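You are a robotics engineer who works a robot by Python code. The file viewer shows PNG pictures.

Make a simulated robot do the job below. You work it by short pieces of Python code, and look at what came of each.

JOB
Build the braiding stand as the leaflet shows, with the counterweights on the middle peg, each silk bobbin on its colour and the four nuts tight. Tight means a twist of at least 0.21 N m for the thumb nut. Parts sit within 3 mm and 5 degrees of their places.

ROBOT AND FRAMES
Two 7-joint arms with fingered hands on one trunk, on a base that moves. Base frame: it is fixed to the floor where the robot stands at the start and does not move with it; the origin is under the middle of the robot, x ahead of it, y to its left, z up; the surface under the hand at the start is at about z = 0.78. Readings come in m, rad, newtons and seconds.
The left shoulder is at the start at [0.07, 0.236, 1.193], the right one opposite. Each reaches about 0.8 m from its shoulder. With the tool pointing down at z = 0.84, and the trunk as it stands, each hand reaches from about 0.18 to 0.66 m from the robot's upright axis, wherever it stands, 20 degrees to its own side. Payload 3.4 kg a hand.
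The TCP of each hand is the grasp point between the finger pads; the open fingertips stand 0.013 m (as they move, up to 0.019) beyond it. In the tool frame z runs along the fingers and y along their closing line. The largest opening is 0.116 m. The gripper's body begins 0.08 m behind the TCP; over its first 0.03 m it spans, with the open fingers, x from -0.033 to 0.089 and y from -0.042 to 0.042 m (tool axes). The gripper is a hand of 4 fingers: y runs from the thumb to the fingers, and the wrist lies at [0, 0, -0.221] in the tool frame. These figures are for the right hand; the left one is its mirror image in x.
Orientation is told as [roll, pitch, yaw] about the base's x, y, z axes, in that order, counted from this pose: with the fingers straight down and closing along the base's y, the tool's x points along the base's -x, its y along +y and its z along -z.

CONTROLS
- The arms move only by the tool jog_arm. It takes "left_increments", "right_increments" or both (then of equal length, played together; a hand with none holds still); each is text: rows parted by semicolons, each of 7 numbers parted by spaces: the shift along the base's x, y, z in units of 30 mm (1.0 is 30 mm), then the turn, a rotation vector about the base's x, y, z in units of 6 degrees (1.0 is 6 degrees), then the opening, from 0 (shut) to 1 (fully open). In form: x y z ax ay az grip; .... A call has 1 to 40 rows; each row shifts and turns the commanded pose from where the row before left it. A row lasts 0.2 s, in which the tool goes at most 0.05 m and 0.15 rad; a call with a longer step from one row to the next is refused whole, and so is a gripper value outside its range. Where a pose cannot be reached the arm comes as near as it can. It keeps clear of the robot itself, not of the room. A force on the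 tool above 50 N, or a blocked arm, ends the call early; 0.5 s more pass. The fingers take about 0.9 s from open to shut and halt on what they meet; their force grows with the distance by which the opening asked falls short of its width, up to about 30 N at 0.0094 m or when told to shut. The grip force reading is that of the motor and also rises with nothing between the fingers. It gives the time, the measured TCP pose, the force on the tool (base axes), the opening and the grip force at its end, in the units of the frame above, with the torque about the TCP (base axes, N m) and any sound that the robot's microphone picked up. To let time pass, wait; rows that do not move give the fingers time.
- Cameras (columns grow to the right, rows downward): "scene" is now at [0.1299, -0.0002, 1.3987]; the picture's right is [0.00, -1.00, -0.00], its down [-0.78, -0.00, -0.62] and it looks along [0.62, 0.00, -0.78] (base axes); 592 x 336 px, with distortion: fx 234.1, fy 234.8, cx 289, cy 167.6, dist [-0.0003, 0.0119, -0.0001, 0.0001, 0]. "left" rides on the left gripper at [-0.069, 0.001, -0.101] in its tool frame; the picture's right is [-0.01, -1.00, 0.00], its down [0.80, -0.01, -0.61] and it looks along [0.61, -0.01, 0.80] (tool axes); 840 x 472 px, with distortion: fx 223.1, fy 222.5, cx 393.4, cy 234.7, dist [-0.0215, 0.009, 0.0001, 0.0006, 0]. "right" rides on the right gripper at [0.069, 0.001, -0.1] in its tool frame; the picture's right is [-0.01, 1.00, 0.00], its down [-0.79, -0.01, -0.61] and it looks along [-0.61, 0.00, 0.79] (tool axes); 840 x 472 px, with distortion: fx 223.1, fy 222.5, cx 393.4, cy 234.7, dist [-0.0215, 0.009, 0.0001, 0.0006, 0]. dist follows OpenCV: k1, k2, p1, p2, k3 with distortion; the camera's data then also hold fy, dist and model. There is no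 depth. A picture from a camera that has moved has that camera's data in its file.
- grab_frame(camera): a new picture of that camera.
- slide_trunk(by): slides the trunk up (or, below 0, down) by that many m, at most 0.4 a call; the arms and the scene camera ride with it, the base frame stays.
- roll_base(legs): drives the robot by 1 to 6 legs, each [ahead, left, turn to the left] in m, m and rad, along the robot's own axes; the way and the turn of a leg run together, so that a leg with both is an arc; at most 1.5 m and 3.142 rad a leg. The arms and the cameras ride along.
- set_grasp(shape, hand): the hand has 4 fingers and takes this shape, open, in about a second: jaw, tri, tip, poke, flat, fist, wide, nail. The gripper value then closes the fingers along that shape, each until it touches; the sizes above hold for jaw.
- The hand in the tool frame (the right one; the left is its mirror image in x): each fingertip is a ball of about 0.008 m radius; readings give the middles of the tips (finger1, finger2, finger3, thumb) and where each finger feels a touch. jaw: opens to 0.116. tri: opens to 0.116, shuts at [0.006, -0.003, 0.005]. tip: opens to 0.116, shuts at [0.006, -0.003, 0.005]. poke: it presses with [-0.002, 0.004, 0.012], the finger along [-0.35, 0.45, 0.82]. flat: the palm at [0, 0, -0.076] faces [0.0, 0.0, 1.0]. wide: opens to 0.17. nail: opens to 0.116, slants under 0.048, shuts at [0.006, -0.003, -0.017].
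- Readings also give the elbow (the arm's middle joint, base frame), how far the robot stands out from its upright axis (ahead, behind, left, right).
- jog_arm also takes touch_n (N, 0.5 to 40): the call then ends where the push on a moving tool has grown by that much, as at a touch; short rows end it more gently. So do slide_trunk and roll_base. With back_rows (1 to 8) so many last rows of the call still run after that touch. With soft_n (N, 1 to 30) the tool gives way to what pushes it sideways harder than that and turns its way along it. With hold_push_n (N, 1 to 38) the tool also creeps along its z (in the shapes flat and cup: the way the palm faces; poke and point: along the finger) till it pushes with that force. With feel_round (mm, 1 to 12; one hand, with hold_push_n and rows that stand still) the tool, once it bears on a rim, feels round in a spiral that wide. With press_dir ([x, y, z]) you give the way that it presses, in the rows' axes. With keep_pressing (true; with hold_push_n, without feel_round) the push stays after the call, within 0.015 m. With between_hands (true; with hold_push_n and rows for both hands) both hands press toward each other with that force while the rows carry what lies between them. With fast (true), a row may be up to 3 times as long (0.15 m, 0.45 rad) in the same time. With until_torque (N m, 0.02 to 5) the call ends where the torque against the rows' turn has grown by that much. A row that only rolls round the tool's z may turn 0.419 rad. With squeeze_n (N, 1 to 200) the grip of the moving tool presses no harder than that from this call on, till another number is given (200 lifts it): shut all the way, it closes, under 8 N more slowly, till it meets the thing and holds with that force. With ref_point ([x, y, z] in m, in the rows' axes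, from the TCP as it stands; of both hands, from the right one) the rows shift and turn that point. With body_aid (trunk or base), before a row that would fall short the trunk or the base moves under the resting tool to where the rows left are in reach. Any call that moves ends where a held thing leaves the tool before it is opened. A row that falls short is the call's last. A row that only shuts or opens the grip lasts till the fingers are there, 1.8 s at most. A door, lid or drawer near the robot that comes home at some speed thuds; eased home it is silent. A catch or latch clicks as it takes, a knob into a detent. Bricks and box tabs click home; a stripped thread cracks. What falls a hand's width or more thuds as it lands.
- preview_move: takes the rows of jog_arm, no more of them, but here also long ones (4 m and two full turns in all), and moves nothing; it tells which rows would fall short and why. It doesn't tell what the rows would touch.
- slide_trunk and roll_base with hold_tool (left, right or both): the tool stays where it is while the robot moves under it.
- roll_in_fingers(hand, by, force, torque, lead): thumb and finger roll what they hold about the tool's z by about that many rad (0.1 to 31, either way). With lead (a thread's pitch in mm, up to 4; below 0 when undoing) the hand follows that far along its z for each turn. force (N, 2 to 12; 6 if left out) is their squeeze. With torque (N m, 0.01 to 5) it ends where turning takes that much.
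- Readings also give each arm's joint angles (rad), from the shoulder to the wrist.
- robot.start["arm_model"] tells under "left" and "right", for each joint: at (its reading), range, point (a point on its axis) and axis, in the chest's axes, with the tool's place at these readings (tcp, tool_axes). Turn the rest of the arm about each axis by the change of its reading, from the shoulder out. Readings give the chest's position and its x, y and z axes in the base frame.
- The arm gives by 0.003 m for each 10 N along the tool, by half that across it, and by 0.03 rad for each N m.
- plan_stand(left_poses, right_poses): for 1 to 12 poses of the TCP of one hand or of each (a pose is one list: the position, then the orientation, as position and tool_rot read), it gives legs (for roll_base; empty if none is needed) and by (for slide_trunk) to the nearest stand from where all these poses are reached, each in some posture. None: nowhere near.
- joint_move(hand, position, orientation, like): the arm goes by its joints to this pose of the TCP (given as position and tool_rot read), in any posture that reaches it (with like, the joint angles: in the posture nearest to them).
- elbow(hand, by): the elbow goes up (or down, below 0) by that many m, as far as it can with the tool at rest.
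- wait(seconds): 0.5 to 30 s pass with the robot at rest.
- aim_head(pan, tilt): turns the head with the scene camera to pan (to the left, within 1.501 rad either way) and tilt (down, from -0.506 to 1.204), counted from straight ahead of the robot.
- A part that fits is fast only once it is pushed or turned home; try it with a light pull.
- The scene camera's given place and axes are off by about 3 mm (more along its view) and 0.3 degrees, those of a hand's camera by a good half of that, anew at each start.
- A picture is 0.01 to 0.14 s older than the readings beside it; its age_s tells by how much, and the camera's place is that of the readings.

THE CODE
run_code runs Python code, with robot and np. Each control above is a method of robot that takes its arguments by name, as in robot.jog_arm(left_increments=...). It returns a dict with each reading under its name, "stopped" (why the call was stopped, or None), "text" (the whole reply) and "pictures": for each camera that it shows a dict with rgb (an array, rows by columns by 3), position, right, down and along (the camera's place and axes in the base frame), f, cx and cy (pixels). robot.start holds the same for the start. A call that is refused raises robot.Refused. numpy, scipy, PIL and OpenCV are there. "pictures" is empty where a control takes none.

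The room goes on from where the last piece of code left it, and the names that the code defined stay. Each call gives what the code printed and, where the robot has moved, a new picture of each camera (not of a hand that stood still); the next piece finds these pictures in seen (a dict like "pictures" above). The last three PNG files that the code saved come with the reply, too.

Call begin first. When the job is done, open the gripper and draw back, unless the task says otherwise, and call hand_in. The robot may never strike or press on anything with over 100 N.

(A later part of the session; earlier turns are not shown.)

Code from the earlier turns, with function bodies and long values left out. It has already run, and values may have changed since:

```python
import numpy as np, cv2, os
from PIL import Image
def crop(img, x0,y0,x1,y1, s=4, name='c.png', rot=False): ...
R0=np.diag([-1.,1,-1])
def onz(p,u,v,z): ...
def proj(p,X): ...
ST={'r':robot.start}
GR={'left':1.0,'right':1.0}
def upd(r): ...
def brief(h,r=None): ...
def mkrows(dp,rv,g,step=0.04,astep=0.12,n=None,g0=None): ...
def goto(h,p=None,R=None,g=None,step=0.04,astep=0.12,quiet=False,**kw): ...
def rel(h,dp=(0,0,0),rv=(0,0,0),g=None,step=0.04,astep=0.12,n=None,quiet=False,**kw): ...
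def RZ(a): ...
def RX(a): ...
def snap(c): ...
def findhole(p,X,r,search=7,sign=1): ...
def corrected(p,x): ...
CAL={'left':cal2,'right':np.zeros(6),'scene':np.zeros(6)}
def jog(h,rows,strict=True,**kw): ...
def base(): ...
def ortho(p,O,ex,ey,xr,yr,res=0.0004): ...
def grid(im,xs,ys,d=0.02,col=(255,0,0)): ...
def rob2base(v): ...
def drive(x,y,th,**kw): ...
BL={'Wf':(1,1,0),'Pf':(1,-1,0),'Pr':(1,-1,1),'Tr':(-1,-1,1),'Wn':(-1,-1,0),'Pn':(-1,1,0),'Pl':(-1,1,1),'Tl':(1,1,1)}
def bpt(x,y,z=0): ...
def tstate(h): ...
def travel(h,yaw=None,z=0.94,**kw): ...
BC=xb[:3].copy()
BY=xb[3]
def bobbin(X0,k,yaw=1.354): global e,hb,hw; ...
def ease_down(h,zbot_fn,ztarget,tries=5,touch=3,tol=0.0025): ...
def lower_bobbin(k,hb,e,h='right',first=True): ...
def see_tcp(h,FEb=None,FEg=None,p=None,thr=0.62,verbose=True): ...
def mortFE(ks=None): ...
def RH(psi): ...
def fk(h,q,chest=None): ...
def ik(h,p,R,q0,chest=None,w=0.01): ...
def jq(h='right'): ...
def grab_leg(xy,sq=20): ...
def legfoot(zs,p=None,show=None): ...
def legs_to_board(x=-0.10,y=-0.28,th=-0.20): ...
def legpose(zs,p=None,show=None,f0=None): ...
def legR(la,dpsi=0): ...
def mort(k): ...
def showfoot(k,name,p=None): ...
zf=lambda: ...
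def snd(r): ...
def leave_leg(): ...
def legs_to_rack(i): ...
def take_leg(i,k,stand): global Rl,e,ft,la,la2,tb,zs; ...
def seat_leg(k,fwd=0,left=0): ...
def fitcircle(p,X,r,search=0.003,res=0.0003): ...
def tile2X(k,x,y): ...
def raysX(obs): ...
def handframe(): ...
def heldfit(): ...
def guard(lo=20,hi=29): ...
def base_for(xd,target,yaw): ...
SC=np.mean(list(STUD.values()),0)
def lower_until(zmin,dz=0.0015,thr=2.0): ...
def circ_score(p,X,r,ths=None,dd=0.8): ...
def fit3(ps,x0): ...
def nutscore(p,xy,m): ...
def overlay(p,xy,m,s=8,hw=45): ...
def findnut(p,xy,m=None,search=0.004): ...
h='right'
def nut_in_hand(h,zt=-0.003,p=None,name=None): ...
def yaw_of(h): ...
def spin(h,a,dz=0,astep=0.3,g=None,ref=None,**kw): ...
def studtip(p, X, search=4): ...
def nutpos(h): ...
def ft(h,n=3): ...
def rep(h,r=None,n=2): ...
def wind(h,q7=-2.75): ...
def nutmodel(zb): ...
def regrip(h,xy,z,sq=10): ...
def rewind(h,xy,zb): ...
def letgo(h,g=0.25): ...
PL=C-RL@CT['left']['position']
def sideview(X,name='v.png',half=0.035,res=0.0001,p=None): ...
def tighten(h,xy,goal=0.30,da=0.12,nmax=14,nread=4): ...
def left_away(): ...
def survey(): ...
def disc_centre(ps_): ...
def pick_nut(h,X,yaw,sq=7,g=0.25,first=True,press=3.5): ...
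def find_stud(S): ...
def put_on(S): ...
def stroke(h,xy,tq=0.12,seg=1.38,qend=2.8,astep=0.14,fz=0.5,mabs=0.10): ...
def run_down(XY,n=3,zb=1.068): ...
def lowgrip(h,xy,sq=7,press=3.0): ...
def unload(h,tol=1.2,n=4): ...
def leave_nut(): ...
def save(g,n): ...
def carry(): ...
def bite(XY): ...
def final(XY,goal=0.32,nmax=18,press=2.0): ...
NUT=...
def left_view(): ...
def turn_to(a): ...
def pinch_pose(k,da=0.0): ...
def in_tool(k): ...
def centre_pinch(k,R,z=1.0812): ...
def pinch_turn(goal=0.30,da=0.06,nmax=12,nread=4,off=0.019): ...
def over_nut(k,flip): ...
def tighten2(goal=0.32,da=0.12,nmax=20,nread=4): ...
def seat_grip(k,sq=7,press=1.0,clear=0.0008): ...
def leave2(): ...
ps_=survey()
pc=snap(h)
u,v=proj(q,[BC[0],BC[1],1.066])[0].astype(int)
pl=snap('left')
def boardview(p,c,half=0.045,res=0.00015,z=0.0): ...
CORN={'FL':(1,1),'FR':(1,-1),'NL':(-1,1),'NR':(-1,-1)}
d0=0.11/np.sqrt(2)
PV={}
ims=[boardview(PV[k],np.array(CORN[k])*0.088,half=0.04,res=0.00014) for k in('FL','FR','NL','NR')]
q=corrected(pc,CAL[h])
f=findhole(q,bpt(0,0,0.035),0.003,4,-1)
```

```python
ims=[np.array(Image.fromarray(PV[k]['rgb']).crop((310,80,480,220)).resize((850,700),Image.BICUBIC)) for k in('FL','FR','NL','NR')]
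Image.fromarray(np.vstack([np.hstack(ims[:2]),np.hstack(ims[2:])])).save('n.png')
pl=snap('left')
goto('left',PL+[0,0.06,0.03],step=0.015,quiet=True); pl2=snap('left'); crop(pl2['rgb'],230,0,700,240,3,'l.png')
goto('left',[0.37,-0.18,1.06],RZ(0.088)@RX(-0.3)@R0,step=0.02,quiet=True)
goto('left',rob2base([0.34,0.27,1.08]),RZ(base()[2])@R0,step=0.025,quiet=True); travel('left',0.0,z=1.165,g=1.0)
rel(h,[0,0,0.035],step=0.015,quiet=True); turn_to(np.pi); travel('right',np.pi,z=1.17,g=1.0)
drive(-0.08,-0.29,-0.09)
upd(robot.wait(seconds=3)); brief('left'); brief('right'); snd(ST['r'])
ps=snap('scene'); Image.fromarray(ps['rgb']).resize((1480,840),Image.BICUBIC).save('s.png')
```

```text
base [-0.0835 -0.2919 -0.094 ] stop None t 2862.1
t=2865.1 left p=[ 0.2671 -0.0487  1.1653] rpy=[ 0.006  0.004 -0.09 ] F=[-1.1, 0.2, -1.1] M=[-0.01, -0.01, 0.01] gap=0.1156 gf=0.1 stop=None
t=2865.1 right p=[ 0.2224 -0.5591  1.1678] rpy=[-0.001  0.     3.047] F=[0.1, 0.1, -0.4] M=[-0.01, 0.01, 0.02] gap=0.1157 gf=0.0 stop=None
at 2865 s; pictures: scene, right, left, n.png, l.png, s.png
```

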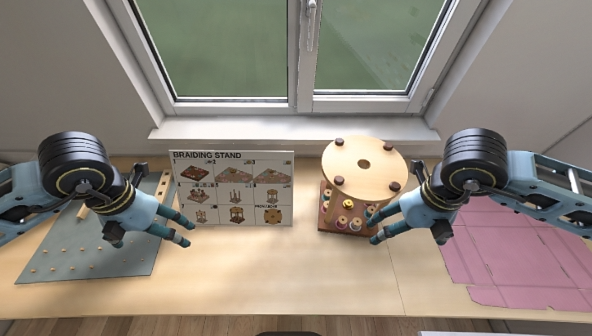

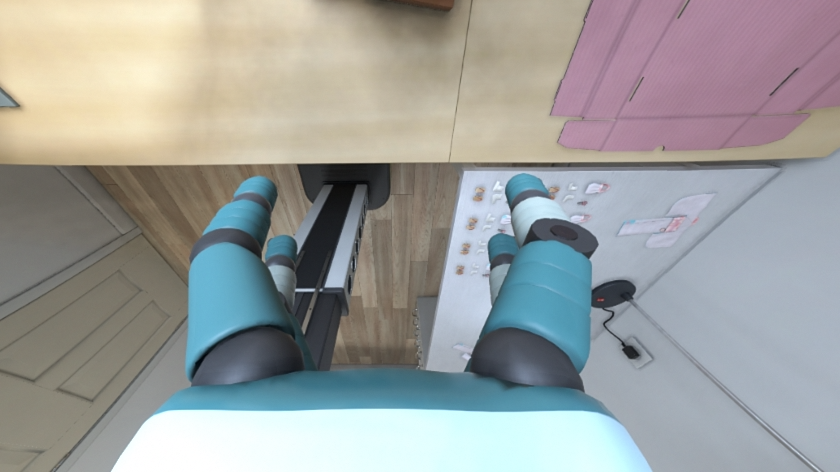

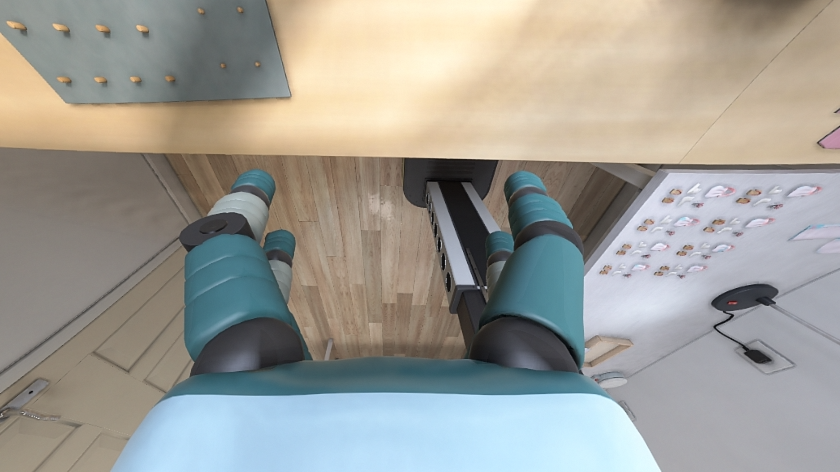

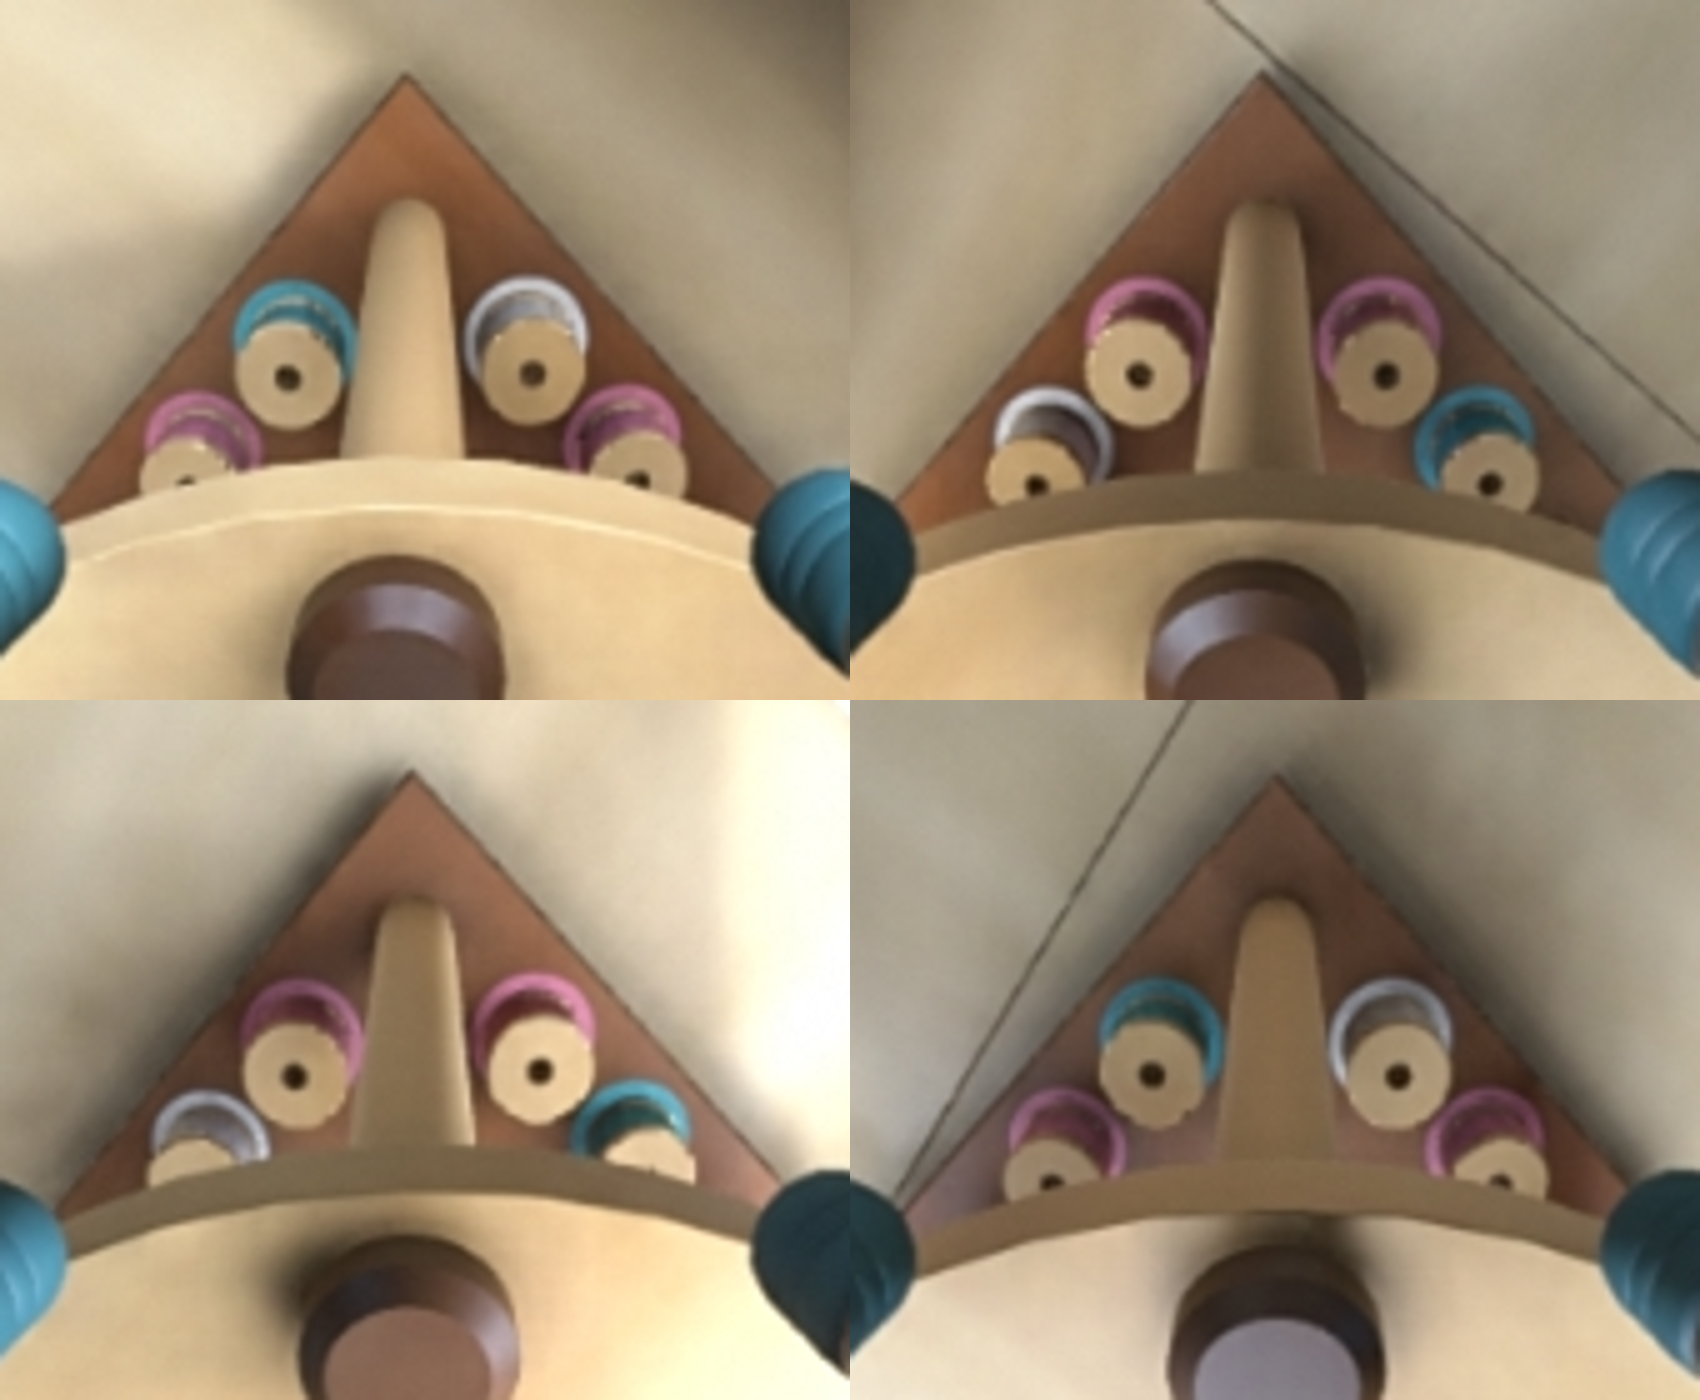

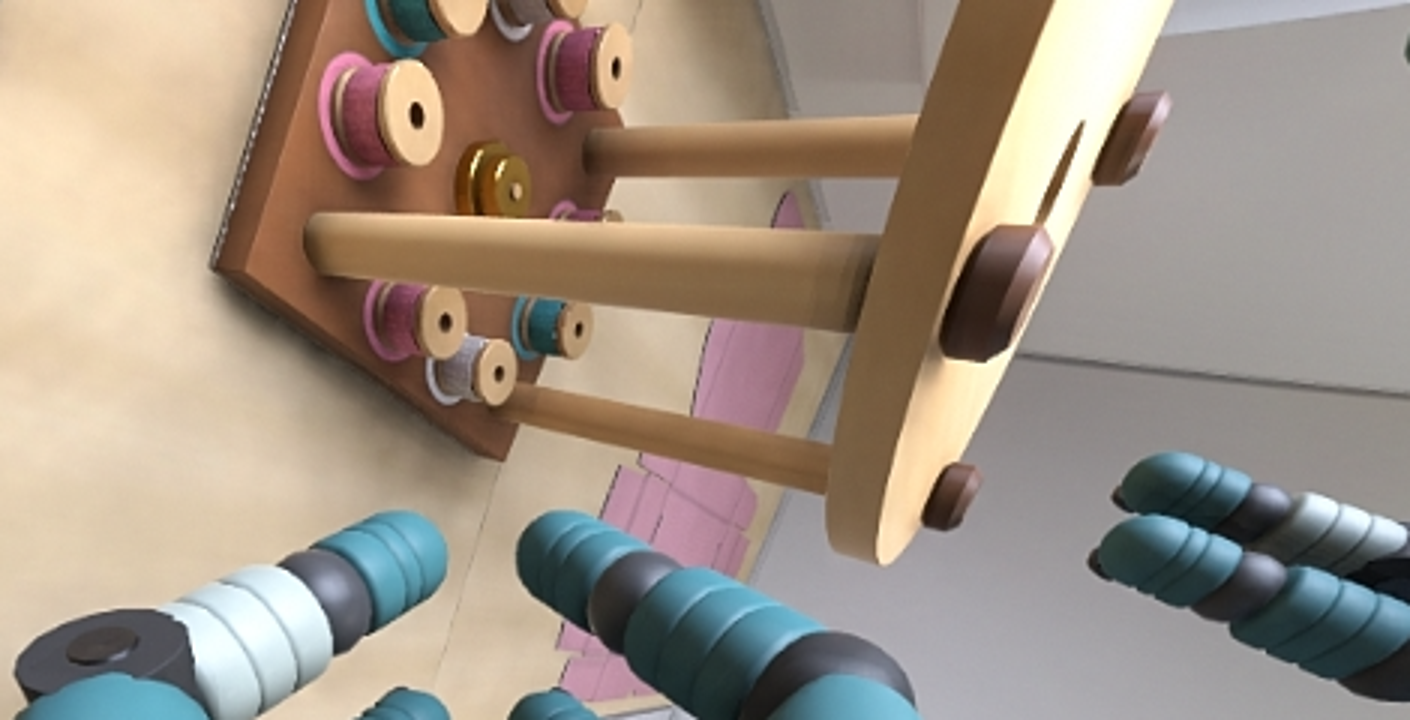

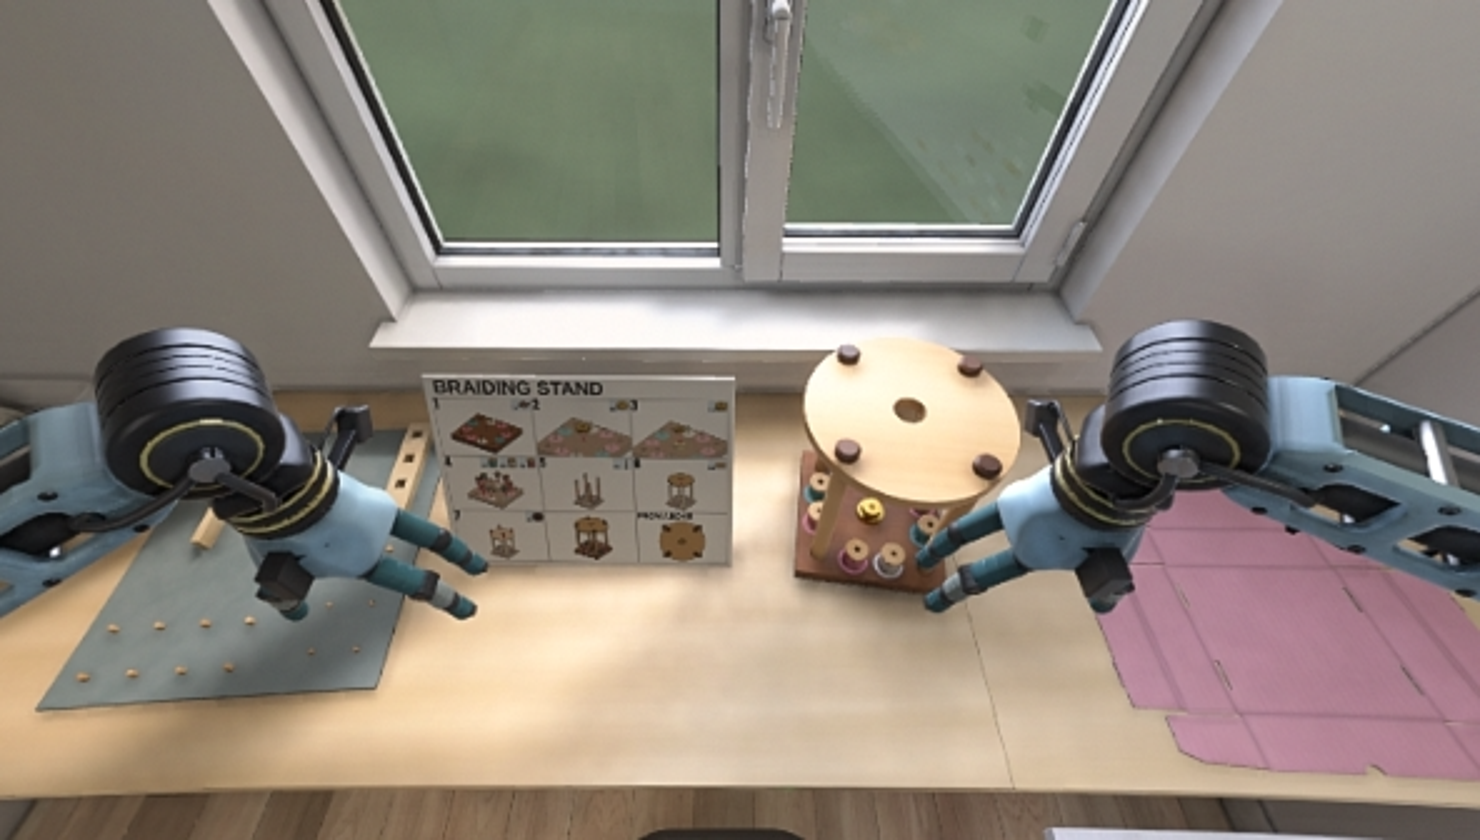

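Request:
hand_in()

```text
Handed in.
```

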